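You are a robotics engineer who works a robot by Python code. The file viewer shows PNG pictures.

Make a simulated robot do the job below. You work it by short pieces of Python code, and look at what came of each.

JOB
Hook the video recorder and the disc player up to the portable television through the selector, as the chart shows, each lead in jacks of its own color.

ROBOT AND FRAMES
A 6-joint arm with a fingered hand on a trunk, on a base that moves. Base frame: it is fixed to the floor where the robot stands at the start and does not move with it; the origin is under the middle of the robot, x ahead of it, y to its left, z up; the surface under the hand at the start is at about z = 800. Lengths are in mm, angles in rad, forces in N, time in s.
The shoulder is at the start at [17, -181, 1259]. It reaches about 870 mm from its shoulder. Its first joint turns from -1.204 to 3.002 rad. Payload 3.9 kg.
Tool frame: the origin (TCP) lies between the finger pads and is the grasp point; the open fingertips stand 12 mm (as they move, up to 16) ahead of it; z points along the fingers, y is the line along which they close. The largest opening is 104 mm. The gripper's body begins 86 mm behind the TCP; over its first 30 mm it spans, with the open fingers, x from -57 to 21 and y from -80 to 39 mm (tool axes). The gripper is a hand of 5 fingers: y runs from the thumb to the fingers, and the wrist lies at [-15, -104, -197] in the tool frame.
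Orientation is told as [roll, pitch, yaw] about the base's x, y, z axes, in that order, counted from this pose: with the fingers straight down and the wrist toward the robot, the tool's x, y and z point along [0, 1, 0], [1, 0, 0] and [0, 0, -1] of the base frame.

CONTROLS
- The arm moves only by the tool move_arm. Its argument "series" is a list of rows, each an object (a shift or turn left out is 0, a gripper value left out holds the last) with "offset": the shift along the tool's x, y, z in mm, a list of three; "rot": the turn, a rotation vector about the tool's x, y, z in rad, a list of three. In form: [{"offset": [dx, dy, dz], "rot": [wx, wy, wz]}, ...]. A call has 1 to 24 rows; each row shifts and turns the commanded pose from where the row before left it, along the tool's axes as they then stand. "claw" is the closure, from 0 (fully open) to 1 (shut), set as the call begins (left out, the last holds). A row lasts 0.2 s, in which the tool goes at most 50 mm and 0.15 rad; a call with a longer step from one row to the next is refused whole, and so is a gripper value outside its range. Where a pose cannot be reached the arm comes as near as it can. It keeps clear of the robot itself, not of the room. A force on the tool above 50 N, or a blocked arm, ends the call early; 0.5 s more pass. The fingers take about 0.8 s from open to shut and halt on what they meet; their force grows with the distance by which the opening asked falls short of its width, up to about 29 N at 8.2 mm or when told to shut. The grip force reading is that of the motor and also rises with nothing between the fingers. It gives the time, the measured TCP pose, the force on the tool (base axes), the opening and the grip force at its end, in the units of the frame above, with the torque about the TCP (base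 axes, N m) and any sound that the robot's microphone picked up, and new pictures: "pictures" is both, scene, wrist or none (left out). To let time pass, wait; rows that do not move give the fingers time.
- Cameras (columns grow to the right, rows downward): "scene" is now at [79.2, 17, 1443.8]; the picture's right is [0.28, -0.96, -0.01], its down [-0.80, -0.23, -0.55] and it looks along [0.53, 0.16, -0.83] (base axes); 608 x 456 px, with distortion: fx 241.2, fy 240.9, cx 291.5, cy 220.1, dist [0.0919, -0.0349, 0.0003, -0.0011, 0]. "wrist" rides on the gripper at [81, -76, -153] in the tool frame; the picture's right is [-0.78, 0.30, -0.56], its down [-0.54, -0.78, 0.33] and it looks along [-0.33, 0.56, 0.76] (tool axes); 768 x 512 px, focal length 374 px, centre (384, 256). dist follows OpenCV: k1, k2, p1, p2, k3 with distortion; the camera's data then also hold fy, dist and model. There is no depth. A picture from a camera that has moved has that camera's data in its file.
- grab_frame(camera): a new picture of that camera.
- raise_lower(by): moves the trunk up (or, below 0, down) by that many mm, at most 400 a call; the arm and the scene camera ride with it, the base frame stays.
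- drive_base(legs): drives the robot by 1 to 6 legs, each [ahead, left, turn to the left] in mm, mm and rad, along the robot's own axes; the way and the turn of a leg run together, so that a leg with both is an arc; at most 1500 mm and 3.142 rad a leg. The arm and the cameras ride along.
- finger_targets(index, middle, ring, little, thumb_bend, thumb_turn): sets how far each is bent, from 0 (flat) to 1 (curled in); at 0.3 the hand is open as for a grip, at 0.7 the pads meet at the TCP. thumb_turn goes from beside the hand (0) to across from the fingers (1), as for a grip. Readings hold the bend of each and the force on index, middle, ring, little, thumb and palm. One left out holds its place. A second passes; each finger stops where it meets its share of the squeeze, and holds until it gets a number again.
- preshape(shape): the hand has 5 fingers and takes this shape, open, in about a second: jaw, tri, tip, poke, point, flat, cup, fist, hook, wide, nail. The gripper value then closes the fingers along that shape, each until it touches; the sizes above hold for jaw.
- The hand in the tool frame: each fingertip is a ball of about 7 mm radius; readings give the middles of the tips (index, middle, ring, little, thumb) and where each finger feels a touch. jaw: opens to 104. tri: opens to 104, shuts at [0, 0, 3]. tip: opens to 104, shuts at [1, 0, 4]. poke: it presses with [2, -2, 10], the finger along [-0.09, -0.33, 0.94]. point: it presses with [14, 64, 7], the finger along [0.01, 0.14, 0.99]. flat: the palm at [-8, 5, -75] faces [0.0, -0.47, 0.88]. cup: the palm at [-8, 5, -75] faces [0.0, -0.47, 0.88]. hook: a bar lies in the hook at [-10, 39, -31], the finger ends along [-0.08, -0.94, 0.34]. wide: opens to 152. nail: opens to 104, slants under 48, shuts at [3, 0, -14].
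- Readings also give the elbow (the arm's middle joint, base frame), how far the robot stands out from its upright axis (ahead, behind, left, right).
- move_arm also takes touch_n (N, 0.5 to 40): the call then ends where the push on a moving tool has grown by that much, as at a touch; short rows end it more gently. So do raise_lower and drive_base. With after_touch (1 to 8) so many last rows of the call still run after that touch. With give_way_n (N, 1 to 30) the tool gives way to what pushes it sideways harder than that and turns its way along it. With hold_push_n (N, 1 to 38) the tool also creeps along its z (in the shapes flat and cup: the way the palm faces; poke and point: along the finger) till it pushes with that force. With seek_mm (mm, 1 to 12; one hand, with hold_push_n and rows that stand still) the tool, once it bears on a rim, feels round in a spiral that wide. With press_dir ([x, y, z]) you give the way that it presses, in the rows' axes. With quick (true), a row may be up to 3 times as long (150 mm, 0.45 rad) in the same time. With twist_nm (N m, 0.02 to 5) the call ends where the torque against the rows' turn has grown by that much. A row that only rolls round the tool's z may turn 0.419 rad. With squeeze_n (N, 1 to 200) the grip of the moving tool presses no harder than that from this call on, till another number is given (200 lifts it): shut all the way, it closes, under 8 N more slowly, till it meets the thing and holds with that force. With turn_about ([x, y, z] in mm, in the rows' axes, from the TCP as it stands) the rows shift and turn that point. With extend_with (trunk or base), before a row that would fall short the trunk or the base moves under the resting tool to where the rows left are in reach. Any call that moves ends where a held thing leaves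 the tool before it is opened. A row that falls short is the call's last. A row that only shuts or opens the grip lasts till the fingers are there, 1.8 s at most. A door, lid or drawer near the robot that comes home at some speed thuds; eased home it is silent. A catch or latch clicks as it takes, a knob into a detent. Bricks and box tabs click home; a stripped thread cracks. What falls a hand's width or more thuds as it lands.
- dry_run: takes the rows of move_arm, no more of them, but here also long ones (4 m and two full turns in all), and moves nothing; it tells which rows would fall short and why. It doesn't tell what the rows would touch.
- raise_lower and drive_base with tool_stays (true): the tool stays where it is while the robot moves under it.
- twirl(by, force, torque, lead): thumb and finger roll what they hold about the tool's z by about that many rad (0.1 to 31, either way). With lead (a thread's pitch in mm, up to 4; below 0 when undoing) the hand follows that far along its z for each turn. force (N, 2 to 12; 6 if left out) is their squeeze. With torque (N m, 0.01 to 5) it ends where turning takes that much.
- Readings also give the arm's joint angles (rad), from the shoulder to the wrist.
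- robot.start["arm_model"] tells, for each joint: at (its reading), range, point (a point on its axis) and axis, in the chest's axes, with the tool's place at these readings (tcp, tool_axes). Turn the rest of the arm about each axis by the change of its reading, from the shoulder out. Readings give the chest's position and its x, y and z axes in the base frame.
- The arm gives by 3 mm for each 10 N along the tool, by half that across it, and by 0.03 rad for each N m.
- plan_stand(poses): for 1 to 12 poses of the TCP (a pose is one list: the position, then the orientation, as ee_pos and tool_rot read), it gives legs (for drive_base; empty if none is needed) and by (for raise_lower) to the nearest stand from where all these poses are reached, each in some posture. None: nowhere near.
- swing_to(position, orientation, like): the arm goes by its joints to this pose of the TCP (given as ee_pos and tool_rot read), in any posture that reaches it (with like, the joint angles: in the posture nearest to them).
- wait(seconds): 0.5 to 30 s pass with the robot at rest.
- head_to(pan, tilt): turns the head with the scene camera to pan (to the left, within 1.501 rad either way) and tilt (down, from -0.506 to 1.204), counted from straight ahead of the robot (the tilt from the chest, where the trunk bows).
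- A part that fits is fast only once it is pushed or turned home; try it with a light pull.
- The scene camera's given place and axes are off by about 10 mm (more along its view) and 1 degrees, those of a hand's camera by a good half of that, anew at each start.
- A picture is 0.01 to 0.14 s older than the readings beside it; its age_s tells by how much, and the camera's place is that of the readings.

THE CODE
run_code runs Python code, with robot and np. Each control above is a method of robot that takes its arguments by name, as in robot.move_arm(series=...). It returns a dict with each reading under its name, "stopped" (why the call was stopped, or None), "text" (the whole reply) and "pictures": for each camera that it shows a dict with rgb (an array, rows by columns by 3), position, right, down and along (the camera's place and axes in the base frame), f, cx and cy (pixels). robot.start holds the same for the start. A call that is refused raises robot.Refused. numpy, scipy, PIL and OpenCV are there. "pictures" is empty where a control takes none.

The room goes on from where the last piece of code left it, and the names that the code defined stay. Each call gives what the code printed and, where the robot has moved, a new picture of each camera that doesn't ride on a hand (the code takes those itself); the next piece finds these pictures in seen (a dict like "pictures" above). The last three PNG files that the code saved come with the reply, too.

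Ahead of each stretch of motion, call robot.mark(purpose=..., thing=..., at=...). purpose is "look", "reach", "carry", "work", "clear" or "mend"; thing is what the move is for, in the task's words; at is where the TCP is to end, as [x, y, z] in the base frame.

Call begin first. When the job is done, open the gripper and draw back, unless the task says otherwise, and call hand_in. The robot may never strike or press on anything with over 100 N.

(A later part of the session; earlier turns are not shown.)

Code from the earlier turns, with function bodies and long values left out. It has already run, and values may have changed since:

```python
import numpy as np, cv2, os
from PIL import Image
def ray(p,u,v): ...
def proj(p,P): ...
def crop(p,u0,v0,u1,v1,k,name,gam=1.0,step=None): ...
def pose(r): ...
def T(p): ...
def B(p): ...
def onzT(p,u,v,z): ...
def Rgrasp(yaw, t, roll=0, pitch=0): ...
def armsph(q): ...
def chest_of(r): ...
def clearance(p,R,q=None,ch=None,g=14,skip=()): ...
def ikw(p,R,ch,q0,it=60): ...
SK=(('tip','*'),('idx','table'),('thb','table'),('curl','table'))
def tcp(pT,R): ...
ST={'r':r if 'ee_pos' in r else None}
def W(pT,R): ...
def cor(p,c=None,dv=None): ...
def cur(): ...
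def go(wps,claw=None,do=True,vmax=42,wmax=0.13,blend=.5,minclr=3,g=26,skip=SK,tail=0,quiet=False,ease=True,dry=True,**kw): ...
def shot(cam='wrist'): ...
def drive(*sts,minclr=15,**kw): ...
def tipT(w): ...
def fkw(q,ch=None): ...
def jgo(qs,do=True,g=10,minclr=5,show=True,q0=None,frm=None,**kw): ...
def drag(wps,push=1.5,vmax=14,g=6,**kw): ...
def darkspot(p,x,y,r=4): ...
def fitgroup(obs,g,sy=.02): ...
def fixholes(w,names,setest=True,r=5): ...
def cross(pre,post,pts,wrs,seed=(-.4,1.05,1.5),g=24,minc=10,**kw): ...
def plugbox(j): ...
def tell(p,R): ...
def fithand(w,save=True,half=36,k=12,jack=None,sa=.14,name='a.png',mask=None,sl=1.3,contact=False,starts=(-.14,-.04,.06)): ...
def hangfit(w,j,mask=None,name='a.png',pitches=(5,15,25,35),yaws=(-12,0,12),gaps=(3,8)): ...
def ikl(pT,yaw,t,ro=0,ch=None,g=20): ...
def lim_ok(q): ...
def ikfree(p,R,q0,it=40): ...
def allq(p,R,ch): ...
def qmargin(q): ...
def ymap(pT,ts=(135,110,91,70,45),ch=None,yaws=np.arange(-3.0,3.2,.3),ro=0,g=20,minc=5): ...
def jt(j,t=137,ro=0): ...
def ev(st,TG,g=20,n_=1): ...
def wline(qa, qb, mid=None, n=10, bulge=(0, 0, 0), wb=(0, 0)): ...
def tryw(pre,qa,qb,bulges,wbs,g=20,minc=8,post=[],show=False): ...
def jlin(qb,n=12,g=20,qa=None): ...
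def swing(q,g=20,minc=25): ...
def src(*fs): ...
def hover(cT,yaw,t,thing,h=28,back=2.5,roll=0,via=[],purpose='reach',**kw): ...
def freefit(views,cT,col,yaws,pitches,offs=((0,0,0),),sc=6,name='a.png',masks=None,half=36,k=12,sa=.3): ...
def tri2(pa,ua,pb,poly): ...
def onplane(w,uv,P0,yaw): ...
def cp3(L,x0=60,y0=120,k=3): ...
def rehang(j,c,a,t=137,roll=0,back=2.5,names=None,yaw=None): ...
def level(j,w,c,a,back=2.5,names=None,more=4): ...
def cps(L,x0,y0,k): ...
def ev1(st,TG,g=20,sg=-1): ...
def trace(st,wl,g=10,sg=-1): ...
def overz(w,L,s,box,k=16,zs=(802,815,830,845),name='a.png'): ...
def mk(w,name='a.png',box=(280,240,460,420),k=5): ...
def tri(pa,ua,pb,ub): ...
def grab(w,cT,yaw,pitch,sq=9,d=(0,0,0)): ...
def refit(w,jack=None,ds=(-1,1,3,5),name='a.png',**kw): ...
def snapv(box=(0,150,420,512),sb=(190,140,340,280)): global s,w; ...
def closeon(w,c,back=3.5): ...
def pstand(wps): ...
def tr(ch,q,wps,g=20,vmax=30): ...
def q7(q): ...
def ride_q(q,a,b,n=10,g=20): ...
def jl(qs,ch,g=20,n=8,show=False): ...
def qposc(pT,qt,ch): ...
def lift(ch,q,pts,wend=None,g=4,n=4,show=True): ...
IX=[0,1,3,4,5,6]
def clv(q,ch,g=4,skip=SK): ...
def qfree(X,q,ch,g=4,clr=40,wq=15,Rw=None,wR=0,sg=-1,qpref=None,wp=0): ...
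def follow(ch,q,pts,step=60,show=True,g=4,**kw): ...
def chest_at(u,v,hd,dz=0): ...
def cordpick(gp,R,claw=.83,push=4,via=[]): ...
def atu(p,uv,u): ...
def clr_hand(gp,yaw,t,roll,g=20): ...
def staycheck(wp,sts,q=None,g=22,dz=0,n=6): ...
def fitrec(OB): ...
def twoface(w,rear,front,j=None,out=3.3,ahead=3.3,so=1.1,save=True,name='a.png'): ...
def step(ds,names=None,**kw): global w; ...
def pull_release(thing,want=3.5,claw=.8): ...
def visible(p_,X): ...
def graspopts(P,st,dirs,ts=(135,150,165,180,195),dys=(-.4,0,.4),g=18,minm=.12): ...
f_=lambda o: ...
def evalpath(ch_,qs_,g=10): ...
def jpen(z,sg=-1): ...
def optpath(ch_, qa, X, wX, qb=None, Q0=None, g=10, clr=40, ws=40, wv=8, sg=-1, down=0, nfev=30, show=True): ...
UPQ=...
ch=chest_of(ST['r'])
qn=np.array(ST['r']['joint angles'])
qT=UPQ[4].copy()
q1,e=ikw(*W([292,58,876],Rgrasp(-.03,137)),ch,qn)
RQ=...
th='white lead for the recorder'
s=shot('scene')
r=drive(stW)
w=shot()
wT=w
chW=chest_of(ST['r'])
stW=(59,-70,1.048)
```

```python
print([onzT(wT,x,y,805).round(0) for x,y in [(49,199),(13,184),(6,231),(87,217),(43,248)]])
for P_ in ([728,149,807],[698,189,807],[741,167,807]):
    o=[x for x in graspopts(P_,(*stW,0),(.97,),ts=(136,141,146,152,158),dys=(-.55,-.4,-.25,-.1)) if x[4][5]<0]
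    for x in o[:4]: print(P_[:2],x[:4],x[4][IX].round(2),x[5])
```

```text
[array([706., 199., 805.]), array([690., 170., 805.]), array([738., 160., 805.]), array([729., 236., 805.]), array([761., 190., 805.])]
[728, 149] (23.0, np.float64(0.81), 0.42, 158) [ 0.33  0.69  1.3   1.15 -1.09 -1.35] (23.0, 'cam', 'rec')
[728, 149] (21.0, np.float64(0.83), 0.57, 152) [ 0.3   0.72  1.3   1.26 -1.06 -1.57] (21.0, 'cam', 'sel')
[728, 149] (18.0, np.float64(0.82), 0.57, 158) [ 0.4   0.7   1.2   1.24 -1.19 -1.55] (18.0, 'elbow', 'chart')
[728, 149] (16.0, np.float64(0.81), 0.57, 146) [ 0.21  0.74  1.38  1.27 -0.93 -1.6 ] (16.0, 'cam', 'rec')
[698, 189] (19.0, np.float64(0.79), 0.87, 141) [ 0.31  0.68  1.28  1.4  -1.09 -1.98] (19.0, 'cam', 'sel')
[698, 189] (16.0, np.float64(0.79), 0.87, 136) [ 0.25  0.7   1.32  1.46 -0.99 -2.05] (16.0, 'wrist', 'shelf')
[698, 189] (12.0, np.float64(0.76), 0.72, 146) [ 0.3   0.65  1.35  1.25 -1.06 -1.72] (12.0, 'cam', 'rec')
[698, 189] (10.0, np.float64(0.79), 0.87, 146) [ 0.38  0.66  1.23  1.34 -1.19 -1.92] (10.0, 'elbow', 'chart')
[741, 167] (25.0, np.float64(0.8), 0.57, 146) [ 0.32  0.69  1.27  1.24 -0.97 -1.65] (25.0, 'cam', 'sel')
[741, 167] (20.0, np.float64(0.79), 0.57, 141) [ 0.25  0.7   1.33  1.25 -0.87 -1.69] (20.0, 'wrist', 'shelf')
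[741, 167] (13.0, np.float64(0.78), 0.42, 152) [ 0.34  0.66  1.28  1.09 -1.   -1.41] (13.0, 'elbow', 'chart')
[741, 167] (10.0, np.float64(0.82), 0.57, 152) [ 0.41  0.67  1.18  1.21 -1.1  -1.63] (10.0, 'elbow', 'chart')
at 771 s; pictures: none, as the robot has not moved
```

```python
qn=np.array(ST['r']['joint angles']);Rw=Rgrasp(.87,141)
qg,e=ikw(*W([698,185,807],Rw),chW,q7([.3,.68,1.28,1.4,-1.09,-1.98]),it=150)
qh,e=ikw(*W([696,183,845],Rgrasp(.85,143)),chW,qg,it=150);print(qh[IX].round(2),clearance(*fkw(qh,chW),qh,chW,22,SK)[:3])
DQ=optpath(chW,qn,[[705,140,1150],[702,155,1070],[700,170,990],[698,178,915]],[[.1,.1,.5]]*4,qb=qh,g=22,clr=40)
ps=jgo(DQ+[qh],do=False,g=22,show=False)
```

```text
[ 0.32  0.73  1.39  1.37 -1.14 -1.82] [(24.0, 'cam', 'sel'), (27.0, 'elbow', 'chart'), (28.0, 'idx', 'rec')]
    [ 710.  147. 1151.] [ 0.62  1.14  1.75  1.55 -1.45 -1.29] z [ 0.5  0.4 -0.8] (54.0, 'elbow', 'chart')
    [ 709.  159. 1070.] [ 0.51  1.06  1.67  1.54 -1.39 -1.42] z [ 0.4  0.4 -0.8] (40.0, 'elbow', 'chart')
    [707. 167. 990.] [ 0.42  0.96  1.58  1.51 -1.31 -1.55] z [ 0.4  0.4 -0.8] (41.0, 'elbow', 'chart')
    [707. 171. 915.] [ 0.35  0.85  1.48  1.45 -1.23 -1.69] z [ 0.4  0.4 -0.8] (39.0, 'elbow', 'chart')
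rows 12 [(24.0, 'cam', 'sel', 11), (27.0, 'elbow', 'chart', 11), (28.0, 'idx', 'rec', 11), (35.0, 'cam', 'shelf', 10)]
every row is in reach
at 771 s; pictures: scene
```

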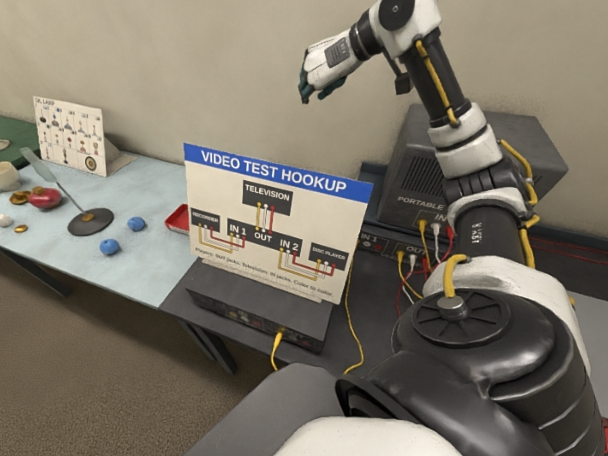

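```python
r=jgo(DQ[:3],g=22,show=False,minclr=30,vmax=38)
def ovl(s,name='b.png',box=(300,100,608,380),k=3.4):
    q=np.array(s['r']['joint angles']);ch_=chest_of(s['r']);c2,r2,n2=armsph(q);X=ch_[0]+c2@ch_[1].T;cs=cor(s);im=crop(s,*box,k,None,.8)
    for x,rr in zip(X,r2):
        z=(x-cs['position'])@cs['along']
        if z<60: continue
        uv=proj(cs,x[None])[0];cv2.circle(im,(int((uv[0]-box[0]+.5)*k),int((uv[1]-box[1]+.5)*k)),int(rr*cs['f']/z*k),(0,255,255),1)
    for P_ in ([529,-55,1177],[408,-55,893],[704,-100,1172]):
        uv=proj(cs,B(P_)[None])[0];cv2.circle(im,(int((uv[0]-box[0]+.5)*k),int((uv[1]-box[1]+.5)*k)),4,(255,0,255),-1)
    Image.fromarray(im).save(name)
s=shot('scene');ovl(s);w=shot();crop(w,0,0,768,512,1.5,'a.png',1)
```

```text
rows 9 [(39.0, 'fore', 'chart', 5), (48.0, 'wrist', 'tv', 8), (128.0, 'idx', 'rec', 8), (135.0, 'elbow', 'p_tvY', 7)]
t 773.7 | pinch [707.8 166.9 991.5] F [0.  0.2 0.6] gap 21.2 grip 0.1 ff [0.1, 0.0, 0.0, 0.0, 0.1, 0.0] q [ 0.42  0.96  1.6   1.5  -1.31 -1.53]
   >> stops so far: 2
at 774 s; pictures: scene, b.png, a.png
```

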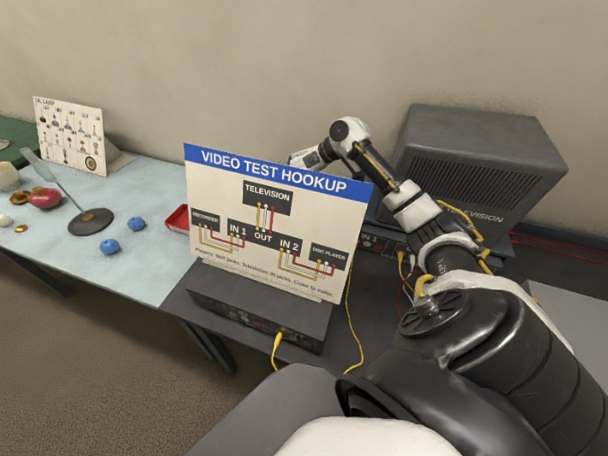

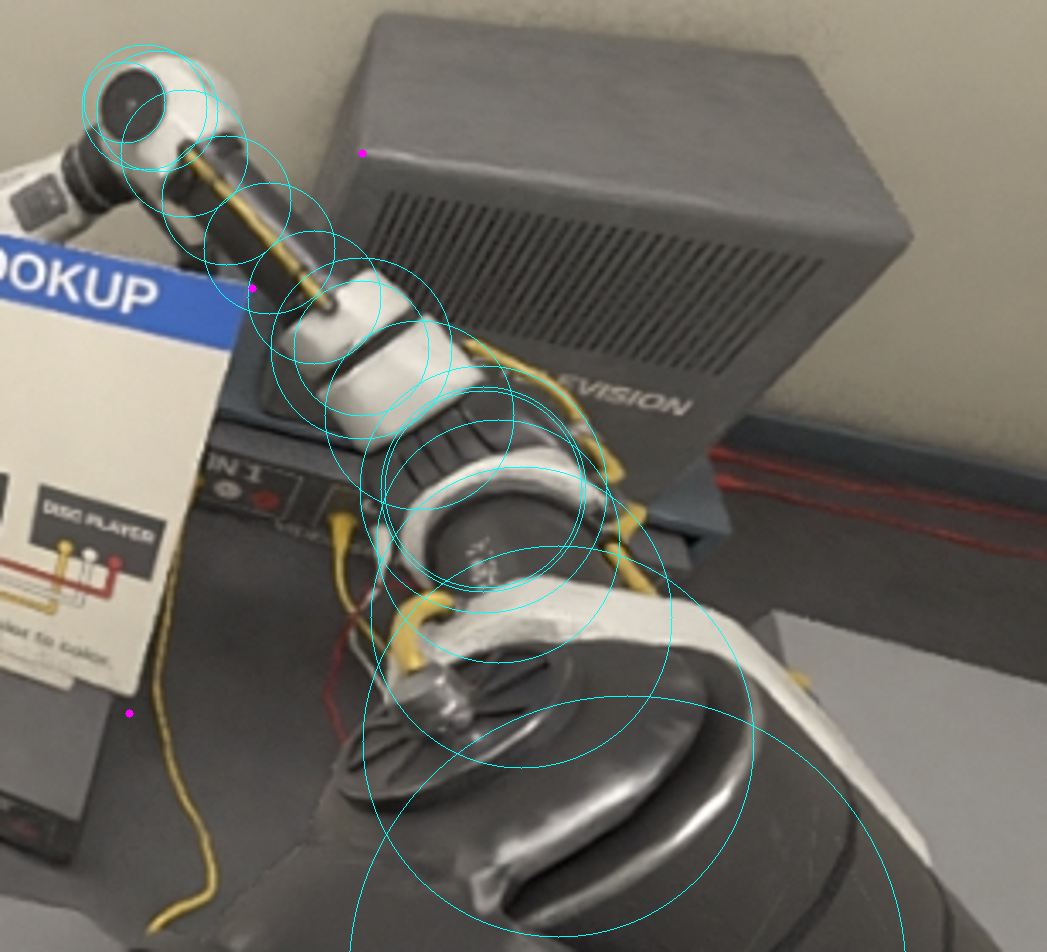

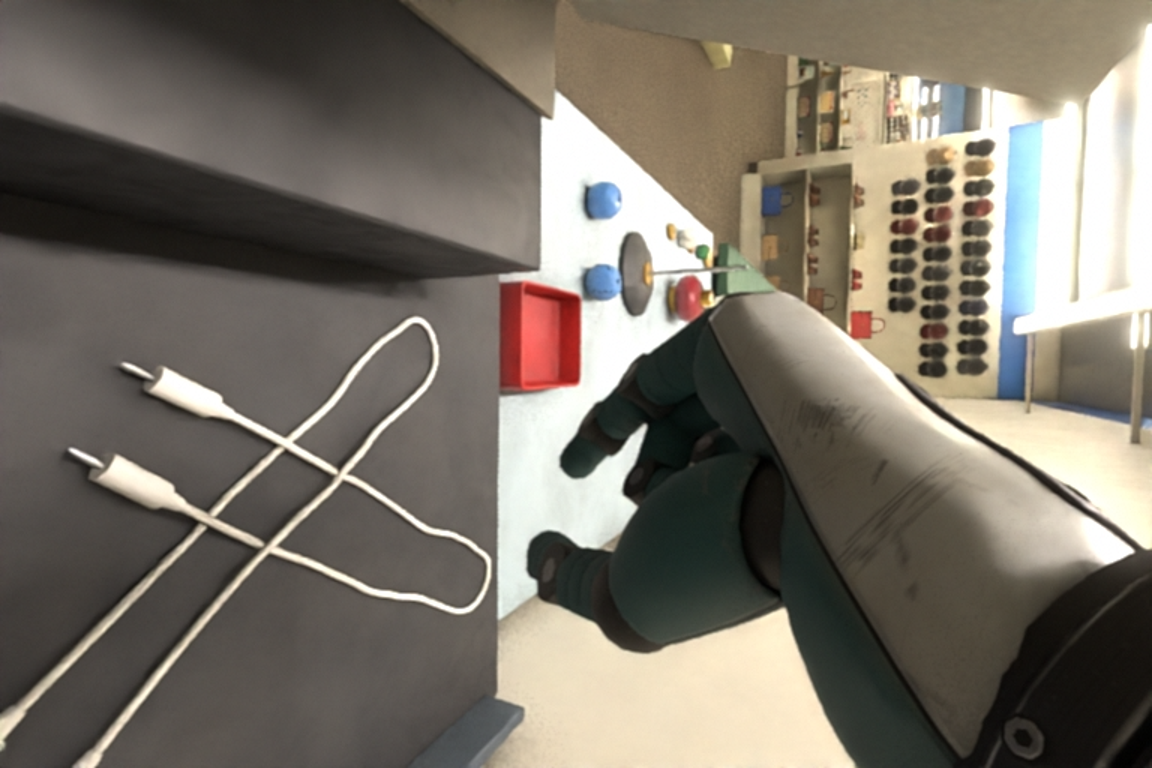

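```python
wU=w
print([onzT(wU,x/1.5,y/1.5,805.5).round(1) for x,y in [(188,393),(236,416),(288,444),(342,474)]])
print(tri(wU,(288/1.5,444/1.5),wT,(49,199)))
gpW=onzT(wU,259/1.5,428.5/1.5,805.5);print(gpW)
qh,e=ikw(*W(gpW+[0,0,30],Rgrasp(.87,142)),chW,qg,it=150)
r=jgo([DQ[3],qh],g=22,show=False,minclr=15,vmax=30,claw=.83)
s=shot('scene');ovl(s);w=shot();crop(w,100,150,560,512,2.5,'a.png',1)
```

```text
[array([677.2, 150.6, 805.5]), array([689.5, 173. , 805.5]), array([706.9, 201.7, 805.5]), array([729.3, 237.9, 805.5])]
tri gap 0.8
[705.342 194.693 814.968]
[696.876 185.106 805.5  ]
rows 7 [(18.0, 'cam', 'sel', 6), (26.0, 'elbow', 'chart', 6), (28.0, 'palm', 'rec', 6), (31.0, 'cam', 'shelf', 4)]
t 775.5 | pinch [696.4 185.6 836. ] F [0.5 0.1 0.4] gap 17.6 grip 0.2 ff [0.0, 0.1, 0.1, 0.0, 0.1, 0.0] q [ 0.33  0.71  1.36  1.37 -1.14 -1.87]
   >> stops so far: 2
at 776 s; pictures: scene, b.png, a.png
```

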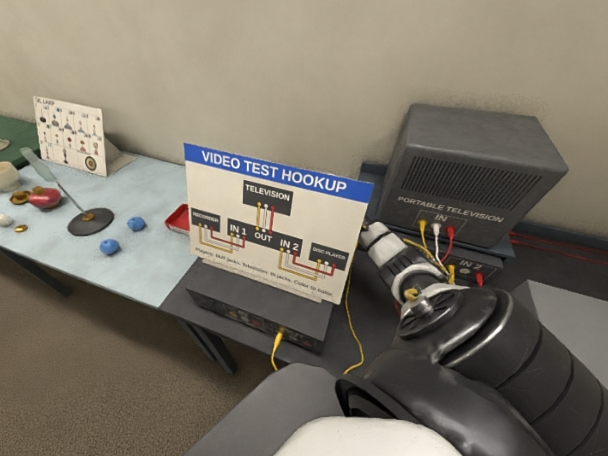

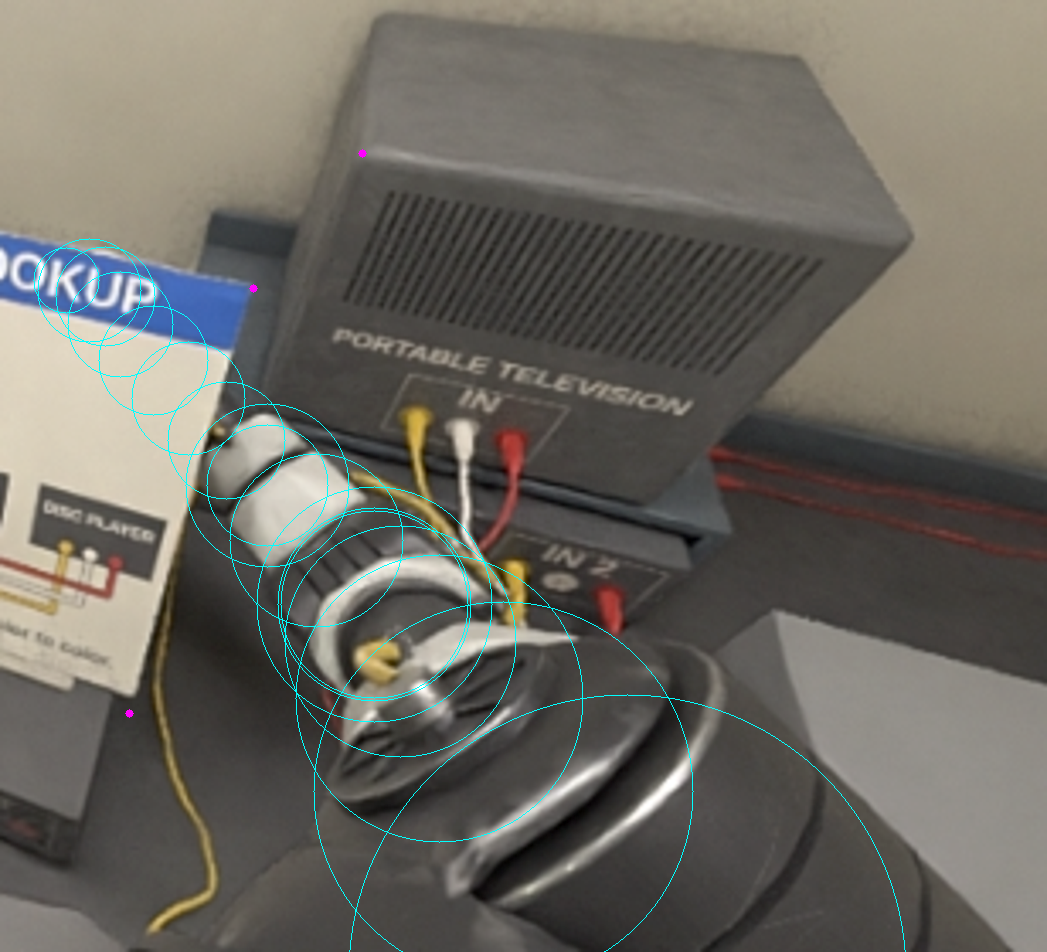

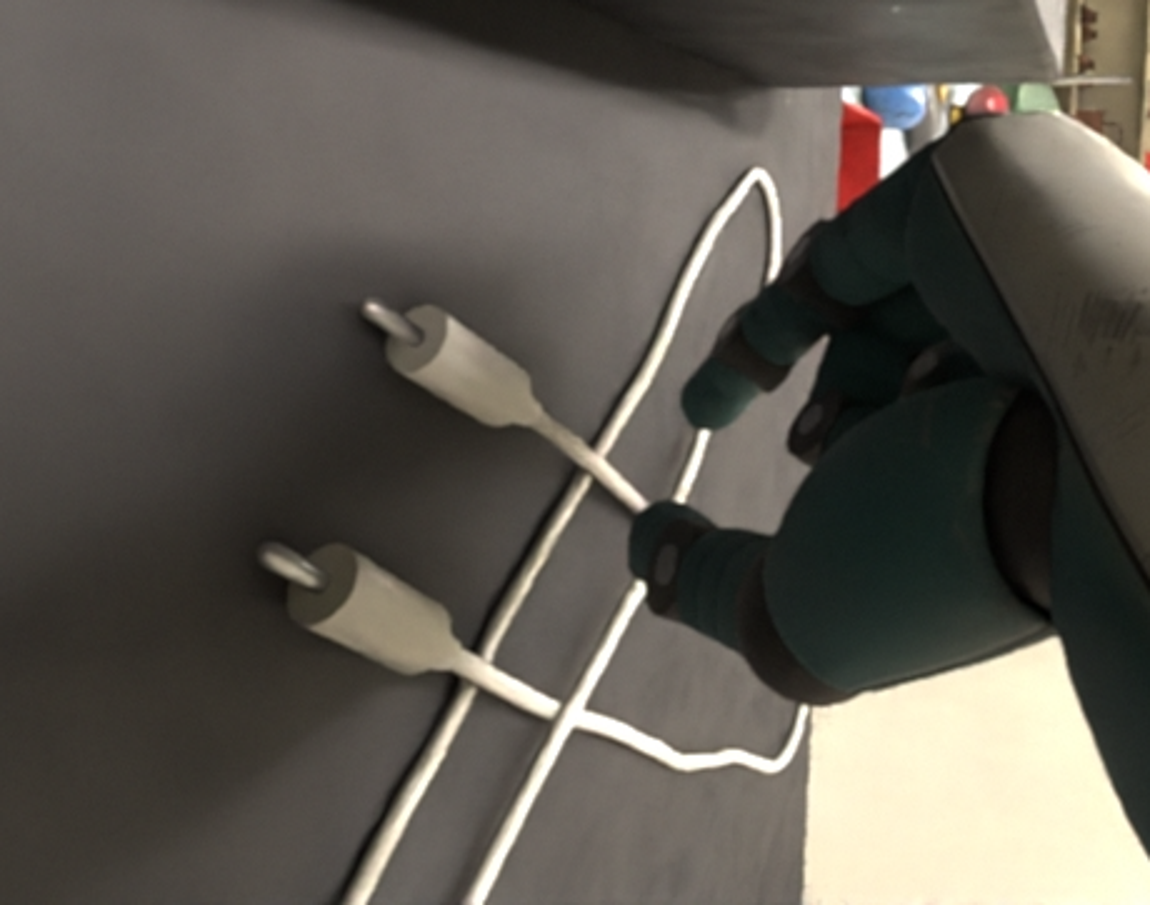

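```python
f_=lambda x,y:onzT(w,100+x/2.5,150+y/2.5,805.5)
print(f_(540,417).round(1),f_(595,463).round(1),tri(w,(100+595/2.5,150+463/2.5),wU,(288/1.5,444/1.5)).round(1))
gpW=f_(540,417)*.55+f_(595,463)*.45;gpW[2]=807.0;print(gpW)
Rw=Rgrasp(.88,140)
qg,e=ikw(*W(gpW,Rw),chW,qg,it=150);print(clearance(*fkw(qg),qg,chW,16,SK)[:4])
```

```text
tri gap 1.1
[690.3 176.1 805.5] [705.  199.7 805.5] [706.3 204.  803.1]
[696.942 186.75  807.   ]
[(16.0, 'cam', 'sel'), (24.0, 'elbow', 'chart'), (27.0, 'palm', 'rec'), (27.0, 'wrist', 'shelf')]
at 776 s; pictures: none, as the robot has not moved
```

```python
r=cordpick(gpW,Rw,claw=.83,push=3.5,via=[W(gpW+[0,0,12],Rw)])
w=shot();crop(w,200,220,480,480,3.8,'a.png',1)
```

```text
t 776.7 | pinch [696.5 186.8 808.3] F [0.5 1.5 3.7] gap 17.6 grip 0.1 ff [3.2, 0.1, 0.1, 0.0, 0.8, 0.0] q [ 0.32  0.68  1.28  1.4  -1.09 -2.  ]
   >> touch: [[2.5, 17.7, 12.1], -, -, -, [2.5, -20.1, 12.8]]
   >> stops so far: 2
t 778.1 | pinch [697.  186.2 809.2] F [-0.1 -1.1  4.5] gap 0.0 grip 5.4 ff [3.6, 0.1, 0.0, 0.0, 0.7, 0.0] q [ 0.32  0.68  1.28  1.4  -1.09 -2.  ]
   >> touch: [[2.8, 12.6, 13.5], -, -, -, [2.7, -9.9, 13.4]]
   >> stops so far: 2
at 778 s; pictures: scene, a.png
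```

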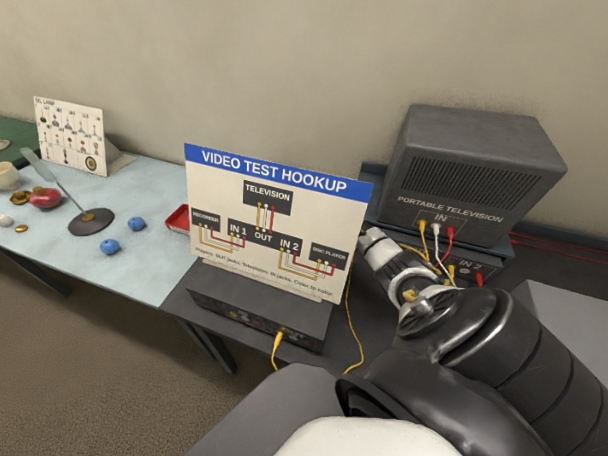

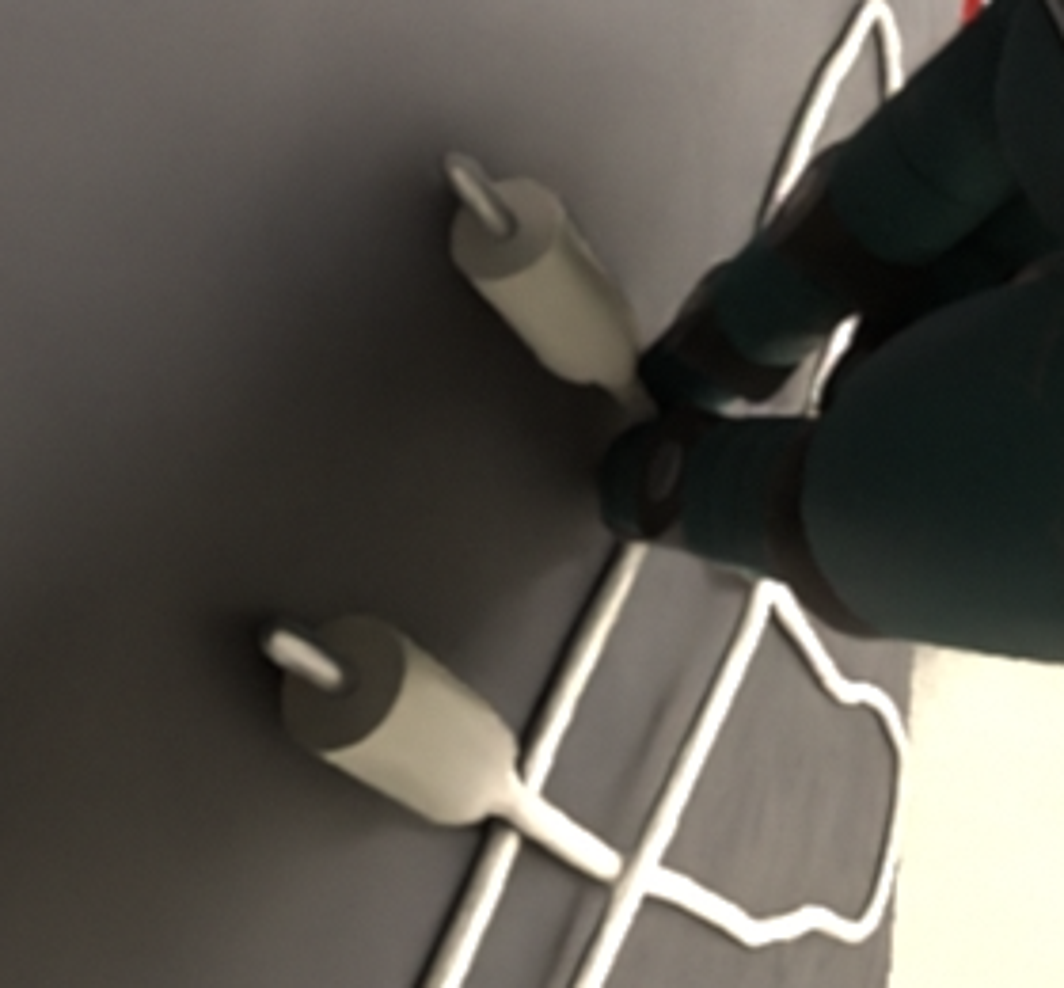

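```python
robot.mark(purpose='carry',thing=th+', out from behind the recorder',at=B([600,-130,1400]).tolist())
r=go([W([697,184,816],Rw),W([694,172,845],Rgrasp(.8,144))],g=4,vmax=14,minclr=0,quiet=True)
w=shot();crop(w,100,150,560,512,2.5,'a.png',1)
qn=np.array(ST['r']['joint angles'])
X=[[680,135,895],[665,95,960],[655,65,1040],[650,45,1130],[645,30,1220],[640,15,1310],[635,0,1390]]
LQ=optpath(chW,qn,X,[[.25,.25,.4]]*7,Q0=[qn+(UPQ[-1]-qn)*(i+1)/7 for i in range(7)],g=4,clr=35,down=40)
```

```text
t 780.0 | pinch [694.  171.4 844.6] F [-0.  -0.4  0.2] gap 0.0 grip 5.3 ff [0.0, 0.0, 0.1, 0.1, 0.1, 0.1] q [ 0.25  0.76  1.48  1.35 -1.09 -1.71]
   >> stops so far: 2
    [678. 134. 896.] [ 0.3   0.89  1.51  1.49 -1.32 -1.46] z [ 0.2  0.3 -0.9] (38.0, 'wrist', 'tv')
    [664.  97. 961.] [ 0.37  1.03  1.54  1.66 -1.53 -1.21] z [ 0.1  0.1 -1. ] (35.0, 'wrist', 'tv')
    [ 656.   66. 1041.] [ 0.47  1.16  1.53  1.84 -1.69 -0.97] z [-0.1  0.  -1. ] (35.0, 'fore', 'tv')
    [ 652.   48. 1129.] [ 0.62  1.26  1.45  2.03 -1.78 -0.74] z [-0.3  0.1 -1. ] (54.0, 'elbow', 'tv')
    [ 648.   41. 1220.] [ 0.79  1.3   1.34  2.21 -1.8  -0.53] z [-0.4  0.2 -0.9] (72.0, 'elbow', 'tv')
    [ 642.   31. 1310.] [ 0.98  1.31  1.22  2.36 -1.8  -0.34] z [-0.6  0.4 -0.7] (86.0, 'elbow', 'tv')
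    [ 635.    6. 1391.] [ 1.15  1.3   1.09  2.5  -1.8  -0.16] z [-0.7  0.4 -0.5] (96.0, 'elbow', 'tv')
at 780 s; pictures: scene, a.png
```

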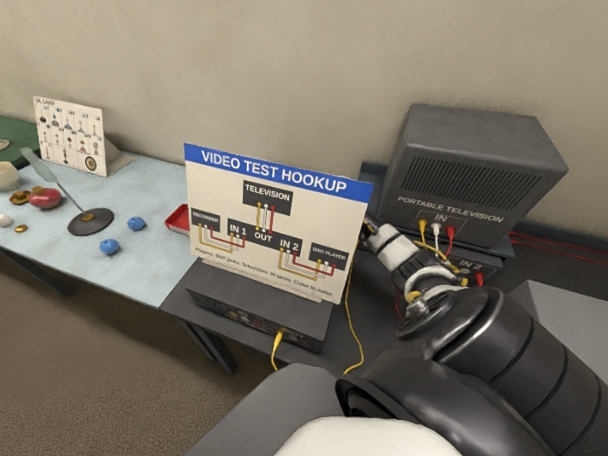

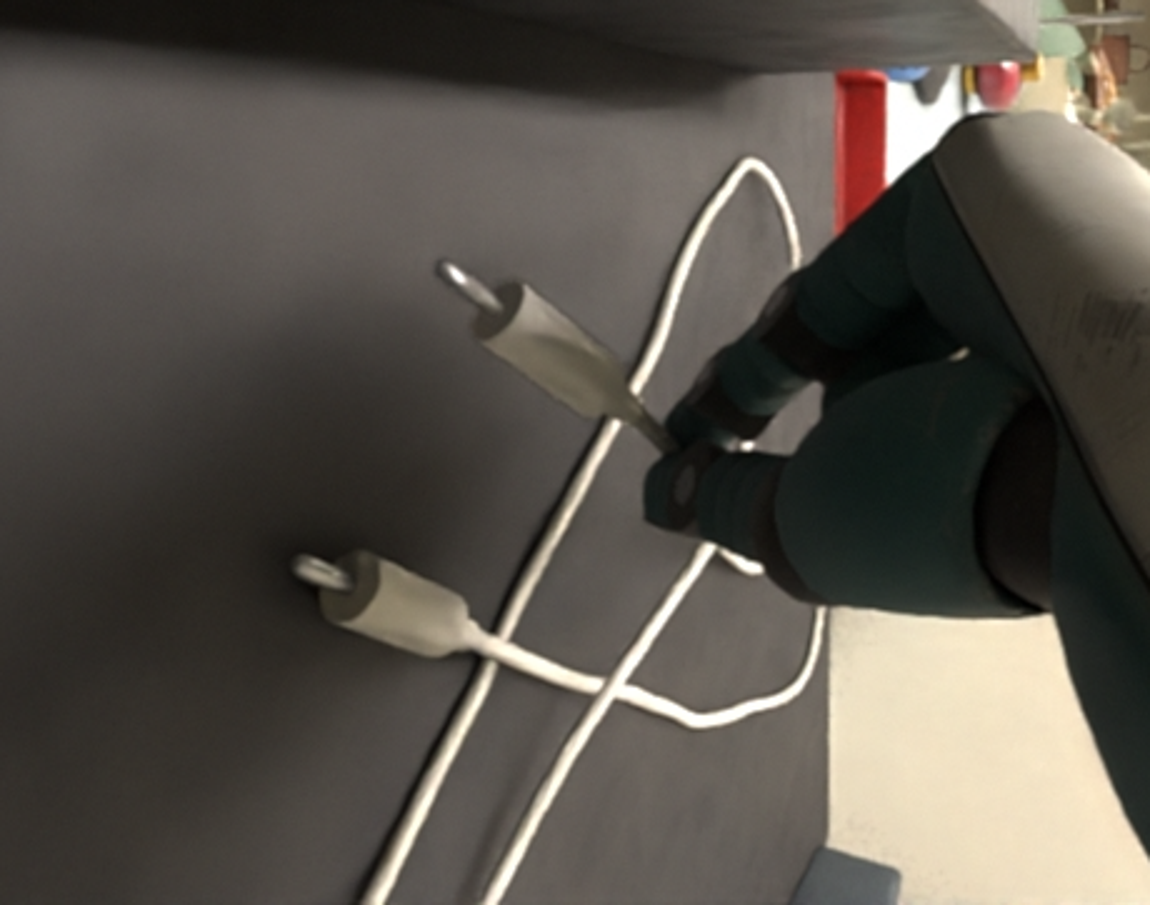

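```python
X=[[682,135,890],[672,100,950],[675,85,1030],[680,85,1120],[685,90,1210],[690,95,1300],[690,95,1390],[685,90,1470]]
LQ=optpath(chW,qn,X,[[.25,.25,.4]]*2+[[.1,.1,.4]]*6,Q0=[qn+(UPQ[-1]-qn)*(i+1)/7 for i in range(8)],g=4,clr=35,down=10,wv=14)
```

```text
[682. 135. 890.] [ 0.26  0.9   1.55  1.47 -1.29 -1.62] z [ 0.3  0.3 -0.9] (37.0, 'wrist', 'tv')
    [676. 105. 950.] [ 0.31  1.03  1.62  1.58 -1.47 -1.53] z [ 0.3  0.3 -0.9] (38.0, 'wrist', 'tv')
    [ 681.   94. 1030.] [ 0.41  1.15  1.68  1.66 -1.58 -1.45] z [ 0.3  0.2 -0.9] (35.0, 'cam', 'tv')
    [ 688.   94. 1120.] [ 0.57  1.23  1.72  1.72 -1.63 -1.39] z [ 0.4  0.3 -0.9] (63.0, 'cam', 'tv')
    [ 692.   97. 1210.] [ 0.74  1.28  1.75  1.75 -1.62 -1.34] z [ 0.4  0.4 -0.8] (95.0, 'elbow', 'tv')
    [ 693.   99. 1300.] [ 0.92  1.3   1.75  1.77 -1.58 -1.3 ] z [ 0.5  0.5 -0.7] (101.0, 'elbow', 'tv')
    [ 688.   94. 1389.] [ 1.09  1.3   1.74  1.77 -1.51 -1.26] z [ 0.6  0.6 -0.5] (104.0, 'elbow', 'tv')
    [ 677.   79. 1469.] [ 1.25  1.29  1.73  1.76 -1.44 -1.23] z [ 0.6  0.7 -0.4] (109.0, 'elbow', 'tv')
at 780 s; pictures: none, as the robot has not moved
```

```python
r=jgo(LQ[:4],g=4,show=False,minclr=25,vmax=26)
w=shot();crop(w,0,0,768,512,1.5,'a.png',1)
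```

```text
rows 13 [(30.0, 'idx', 'rec', 0), (36.0, 'cam', 'sel', 0), (37.0, 'wrist', 'tv', 4), (38.0, 'elbow', 'chart', 0)]
t 783.7 | pinch [ 688.1   93.4 1119.1] F [-0.4  0.6 -0.9] gap 0.0 grip 5.3 ff [0.0, 0.0, 0.0, 0.0, 0.1, 0.0] q [ 0.58  1.23  1.74  1.72 -1.64 -1.38]
   >> stops so far: 2
at 784 s; pictures: scene, a.png
```

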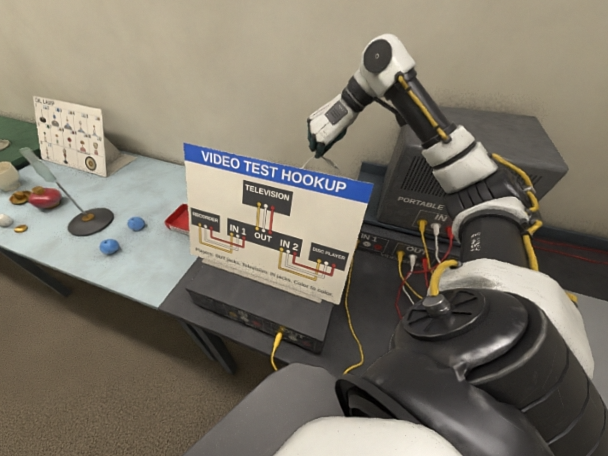

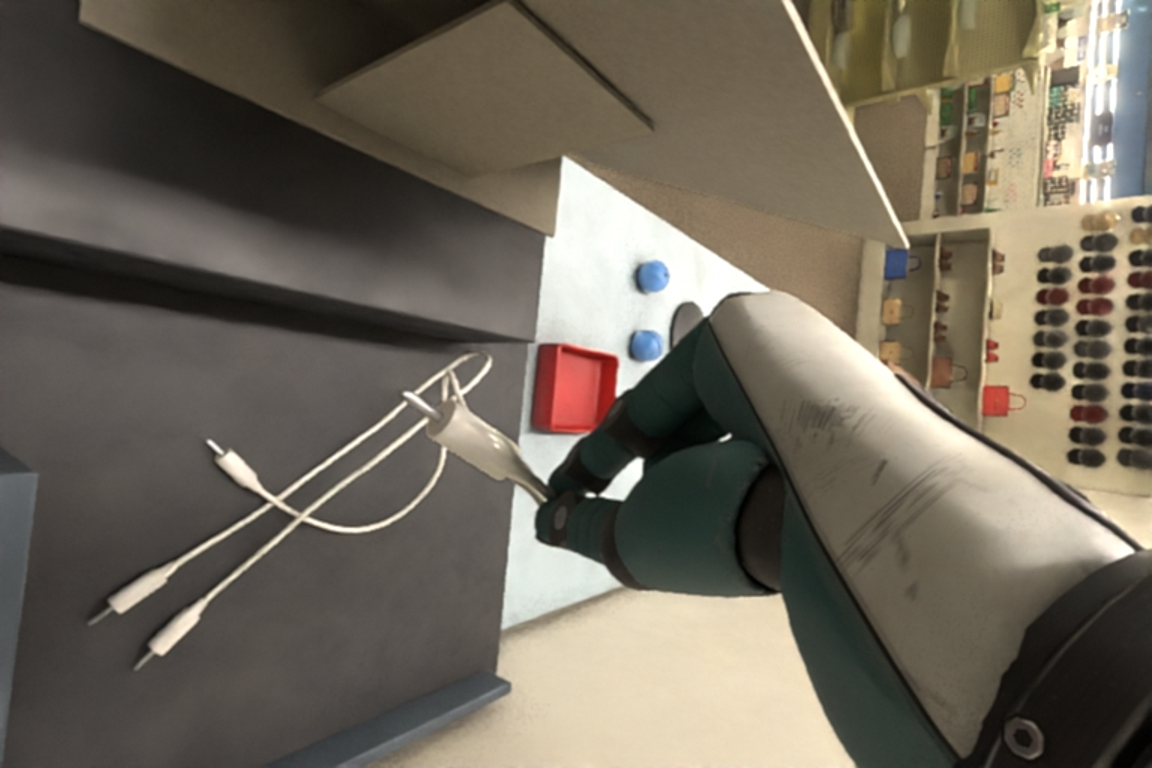

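```python
r=jgo(LQ[4:6],g=4,show=False,minclr=25,vmax=24)
w=shot();crop(w,0,100,500,512,2.3,'a.png',1)
```

```text
rows 10 [(69.0, 'cam', 'tv', 0), (78.0, 'elbow', 'chart', 0), (183.0, 'elbow', 'p_tvW', 0)]
t 787.0 | pinch [ 690.2   98.7 1301.6] F [ 0.4 -0.2 -0.5] gap 0.0 grip 5.2 ff [0.1, 0.0, 0.0, 0.0, 0.0, 0.1] q [ 0.92  1.31  1.78  1.76 -1.57 -1.27]
   >> stops so far: 2
at 787 s; pictures: scene, a.png
```

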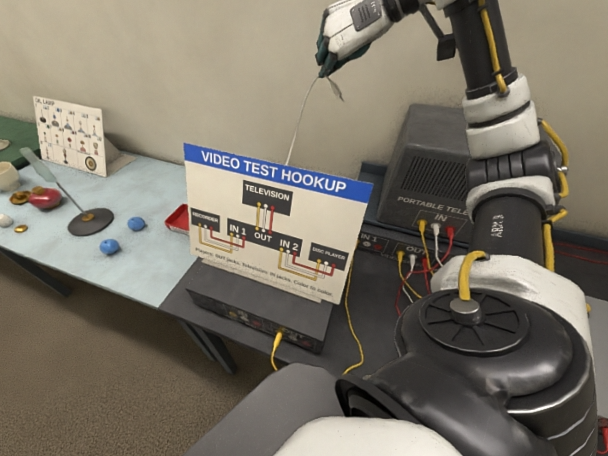

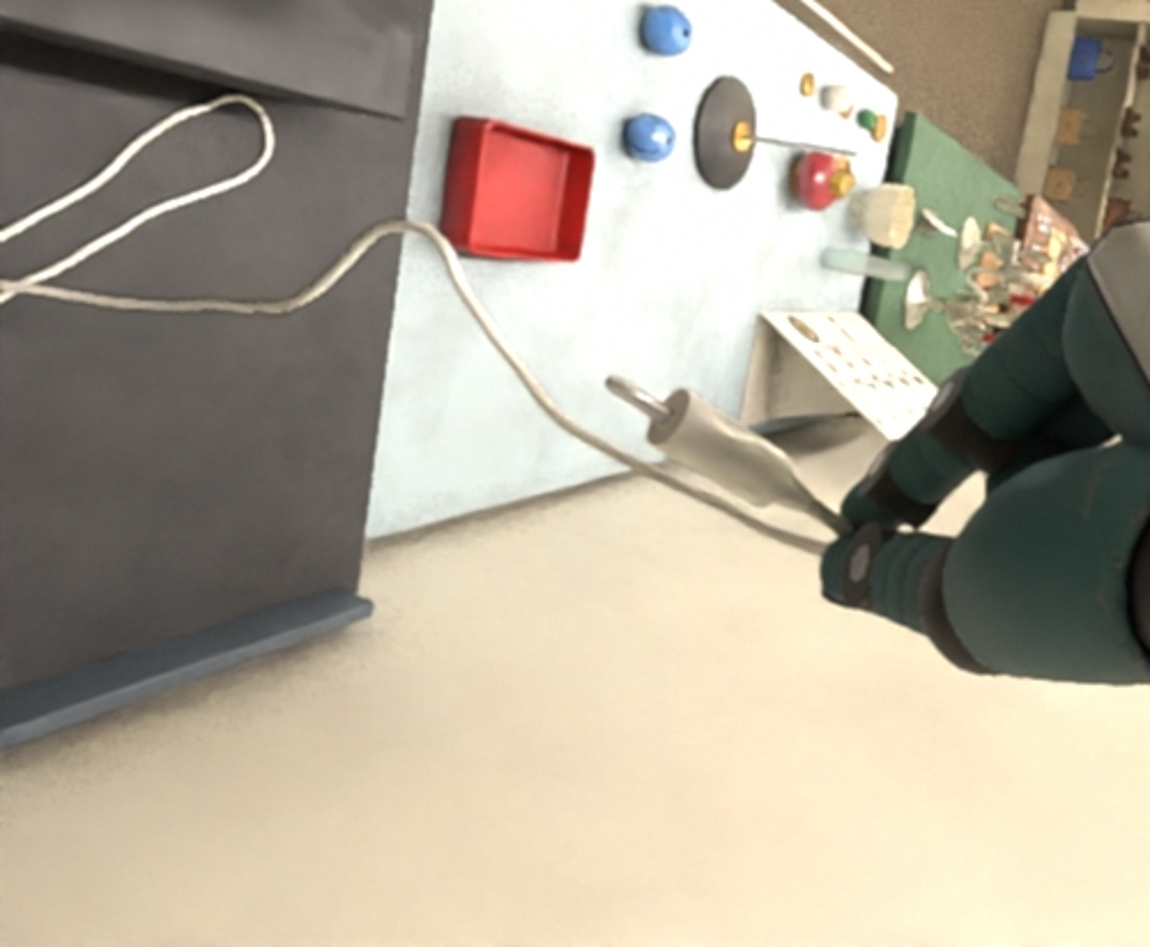

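```python
w_1300=w
r=jgo(LQ[6:],g=4,show=False,minclr=25,vmax=24)
w=shot();crop(w,0,0,768,512,1.5,'a.png',1)
s=shot('scene');print(ST['r']['head pan, tilt'],T(cor(s)['position']).round(0))
```

```text
rows 9 [(104.0, 'elbow', 'tv', 0), (117.0, 'elbow', 'chart', 3), (224.0, 'elbow', 'p_tvW', 0), (238.0, 'elbow', 'p_tvY', 5)]
t 789.5 | pinch [ 674.9   78.8 1466.6] F [ 0.9  0.3 -0.7] gap 0.0 grip 5.6 ff [0.0, 0.0, 0.1, 0.0, 0.0, 0.0] q [ 1.26  1.28  1.74  1.76 -1.45 -1.21]
   >> stops so far: 2
   miss [-1.  -0.4 -2.6]
[-0.667, 0.789] [ 142.  -44. 1459.]
at 790 s; pictures: scene, a.png
```

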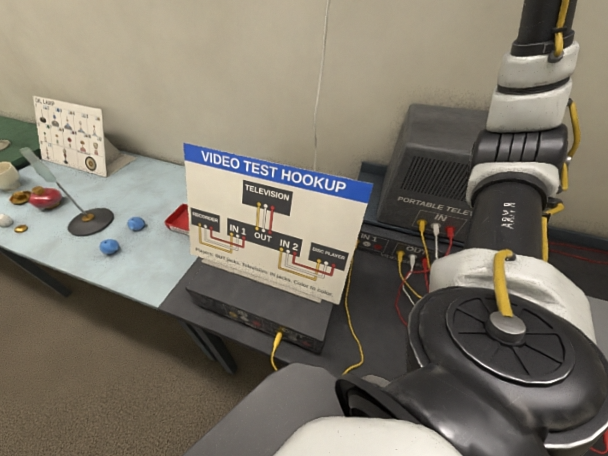

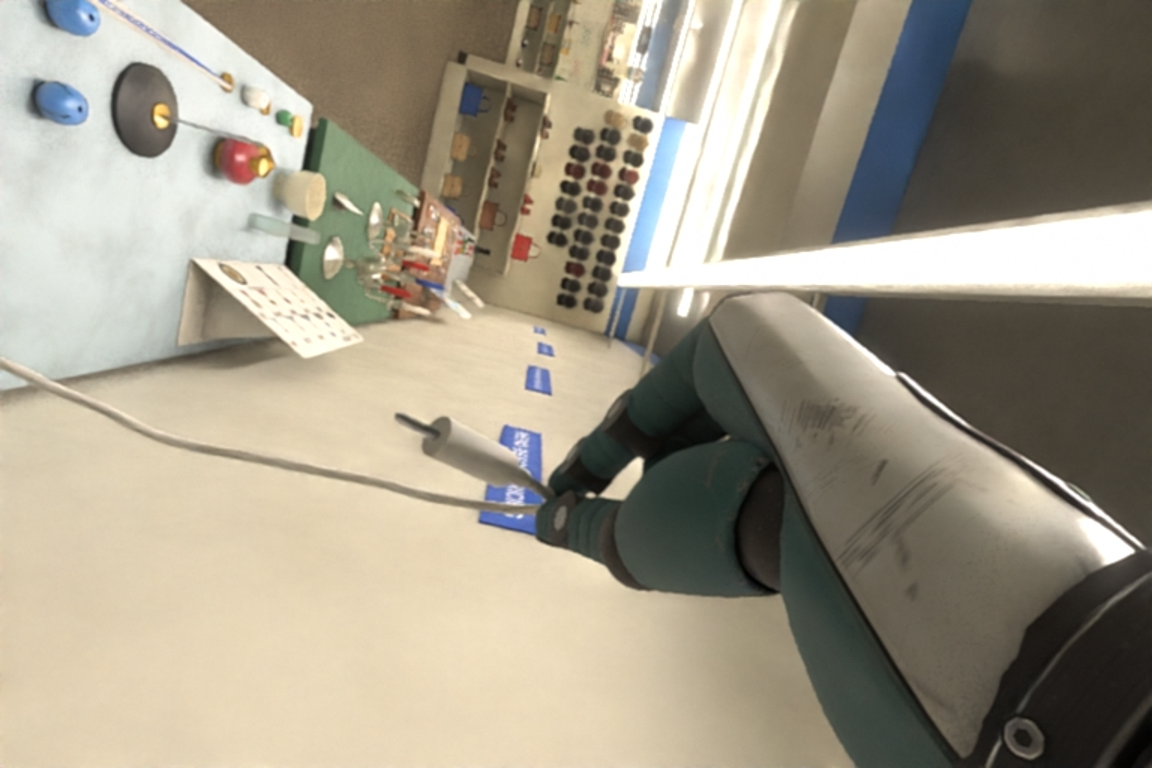

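```python
print(tri(w,(620/1.5,279/1.5),wT,(950/1.5,253/1.5)))
tri2_=lambda pa,ua,pb,poly:[ (lambda o,d:(lambda X:(lambda D:(T(X[D.argmin()]).round(0),D.min().round(1)))(np.linalg.norm(proj(cor(pb),X)[:,None]-np.linspace(poly[0],poly[1],200)[None],axis=2).min(1)))(o+d*np.arange(100,3000,5.)[:,None]))(*ray(cor(pa),*u_)) for u_ in ua]
print(tri2_(w,[(800/1.5,272/1.5),(1000/1.5,260/1.5),(1140/1.5,252/1.5)],wT,[np.array((950/1.5,253/1.5)),np.array((1400/1.5,190/1.5))]))
q=np.array(ST['r']['joint angles']);c2,r2,n2=armsph(q);ch=chest_of(ST['r']);X=T(ch[0]+c2@ch[1].T);print((X[:,2]+r2).max())
```

```text
tri gap 1.2
[ 365.007 4409.026 2038.923]
[(array([ 428., 1091., 1971.]), np.float64(0.3)), (array([ -13., 2184., 3270.]), np.float64(352.7)), (array([-107., 1894., 3554.]), np.float64(892.0))]
1585.3099694124
at 790 s; pictures: none, as the robot has not moved
```

```python
stI=(-20,0,.306);ST['est']=pose(ST['r'])
staycheck(cur(),[stI],g=4)
print(ride_q(np.array(ST['r']['joint angles']),(59,-70,1.048,0),(*stI,0)))
q=np.array(ST['r']['joint angles'])
for k_ in np.linspace(0,1,9):
    st=np.array(stW)+(np.array(stI)-np.array(stW))*k_;print(round(k_,2),tell(*fkw(q,chest_at(*st)))[:3])
```

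```text
[ 58.8  -70.44   1.05] 0.0 [ 1.18  1.39  1.75  1.85 -1.36 -1.24] 0.65 (116.0, 'elbow', 'tv')
[ 43.04 -56.35   0.9 ] 0.0 [ 1.37  1.    1.64  1.63 -1.6  -1.28] 0.41 (77.0, 'elbow', 'chart')
[ 27.28 -42.26   0.75] 0.0 [ 1.47  0.74  1.49  1.51 -1.69 -1.39] 0.32 (62.0, 'elbow', 'chart')
[ 11.52 -28.17   0.6 ] 0.0 [ 1.56  0.53  1.29  1.43 -1.72 -1.53] 0.28 (78.0, 'elbow', 'chart')
[ -4.24 -14.09   0.45] 0.0 [ 1.68  0.36  1.01  1.35 -1.72 -1.7 ] 0.28 (121.0, 'elbow', 'chart')
[-20.     0.     0.31] 4.0 [ 1.89  0.2   0.53  1.29 -1.67 -1.98] 0.34 (203.0, 'elbow', 'chart')
(((105.0, 'elbow', 'tv'), [674.0, 89.0, 1470.0, 0.84]), [674.0, 89.0, 1470.0, 0.84], [541.0, -298.0, 1470.0, 0.1])
0.0 [ 674.   89. 1470.]
0.12 [ 676.   40. 1470.]
0.25 [ 673.  -10. 1470.]
0.38 [ 665.  -60. 1470.]
0.5 [ 651. -110. 1470.]
0.62 [ 631. -159. 1470.]
0.75 [ 606. -207. 1470.]
0.88 [ 576. -254. 1470.]
1.0 [ 541. -298. 1470.]
at 790 s; pictures: none, as the robot has not moved
```

```python
st1=(2,-40,.70)
for k_ in np.linspace(0,1,5):
    st=np.array(stW)+(np.array(st1)-np.array(stW))*k_;print(round(k_,2),tell(*fkw(q,chest_at(*st)))[:3])
r=drive(st1);ST['est']=pose(r)
s=shot('scene');crop(s,220,0,440,330,3.2,'a.png',.8)
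```

```text
0.0 [ 674.   89. 1470.]
0.25 [ 671.   43. 1470.]
0.5 [ 664.   -5. 1470.]
0.75 [ 652.  -53. 1470.]
1.0 [ 635. -100. 1470.]
ride (124.0, 'elbow', 'tv')
t 791.9 | pinch [ 633.1 -110.8 1467.7] F [-0.3 -0.1 -0.8] gap 0.0 grip 5.4 ff [0.0, 0.0, 0.0, 0.0, 0.1, 0.0] q [ 1.25  1.28  1.75  1.76 -1.45 -1.21]
   >> stops so far: 2
   base [ -1. -45.] 0.696
at 792 s; pictures: scene, a.png
```

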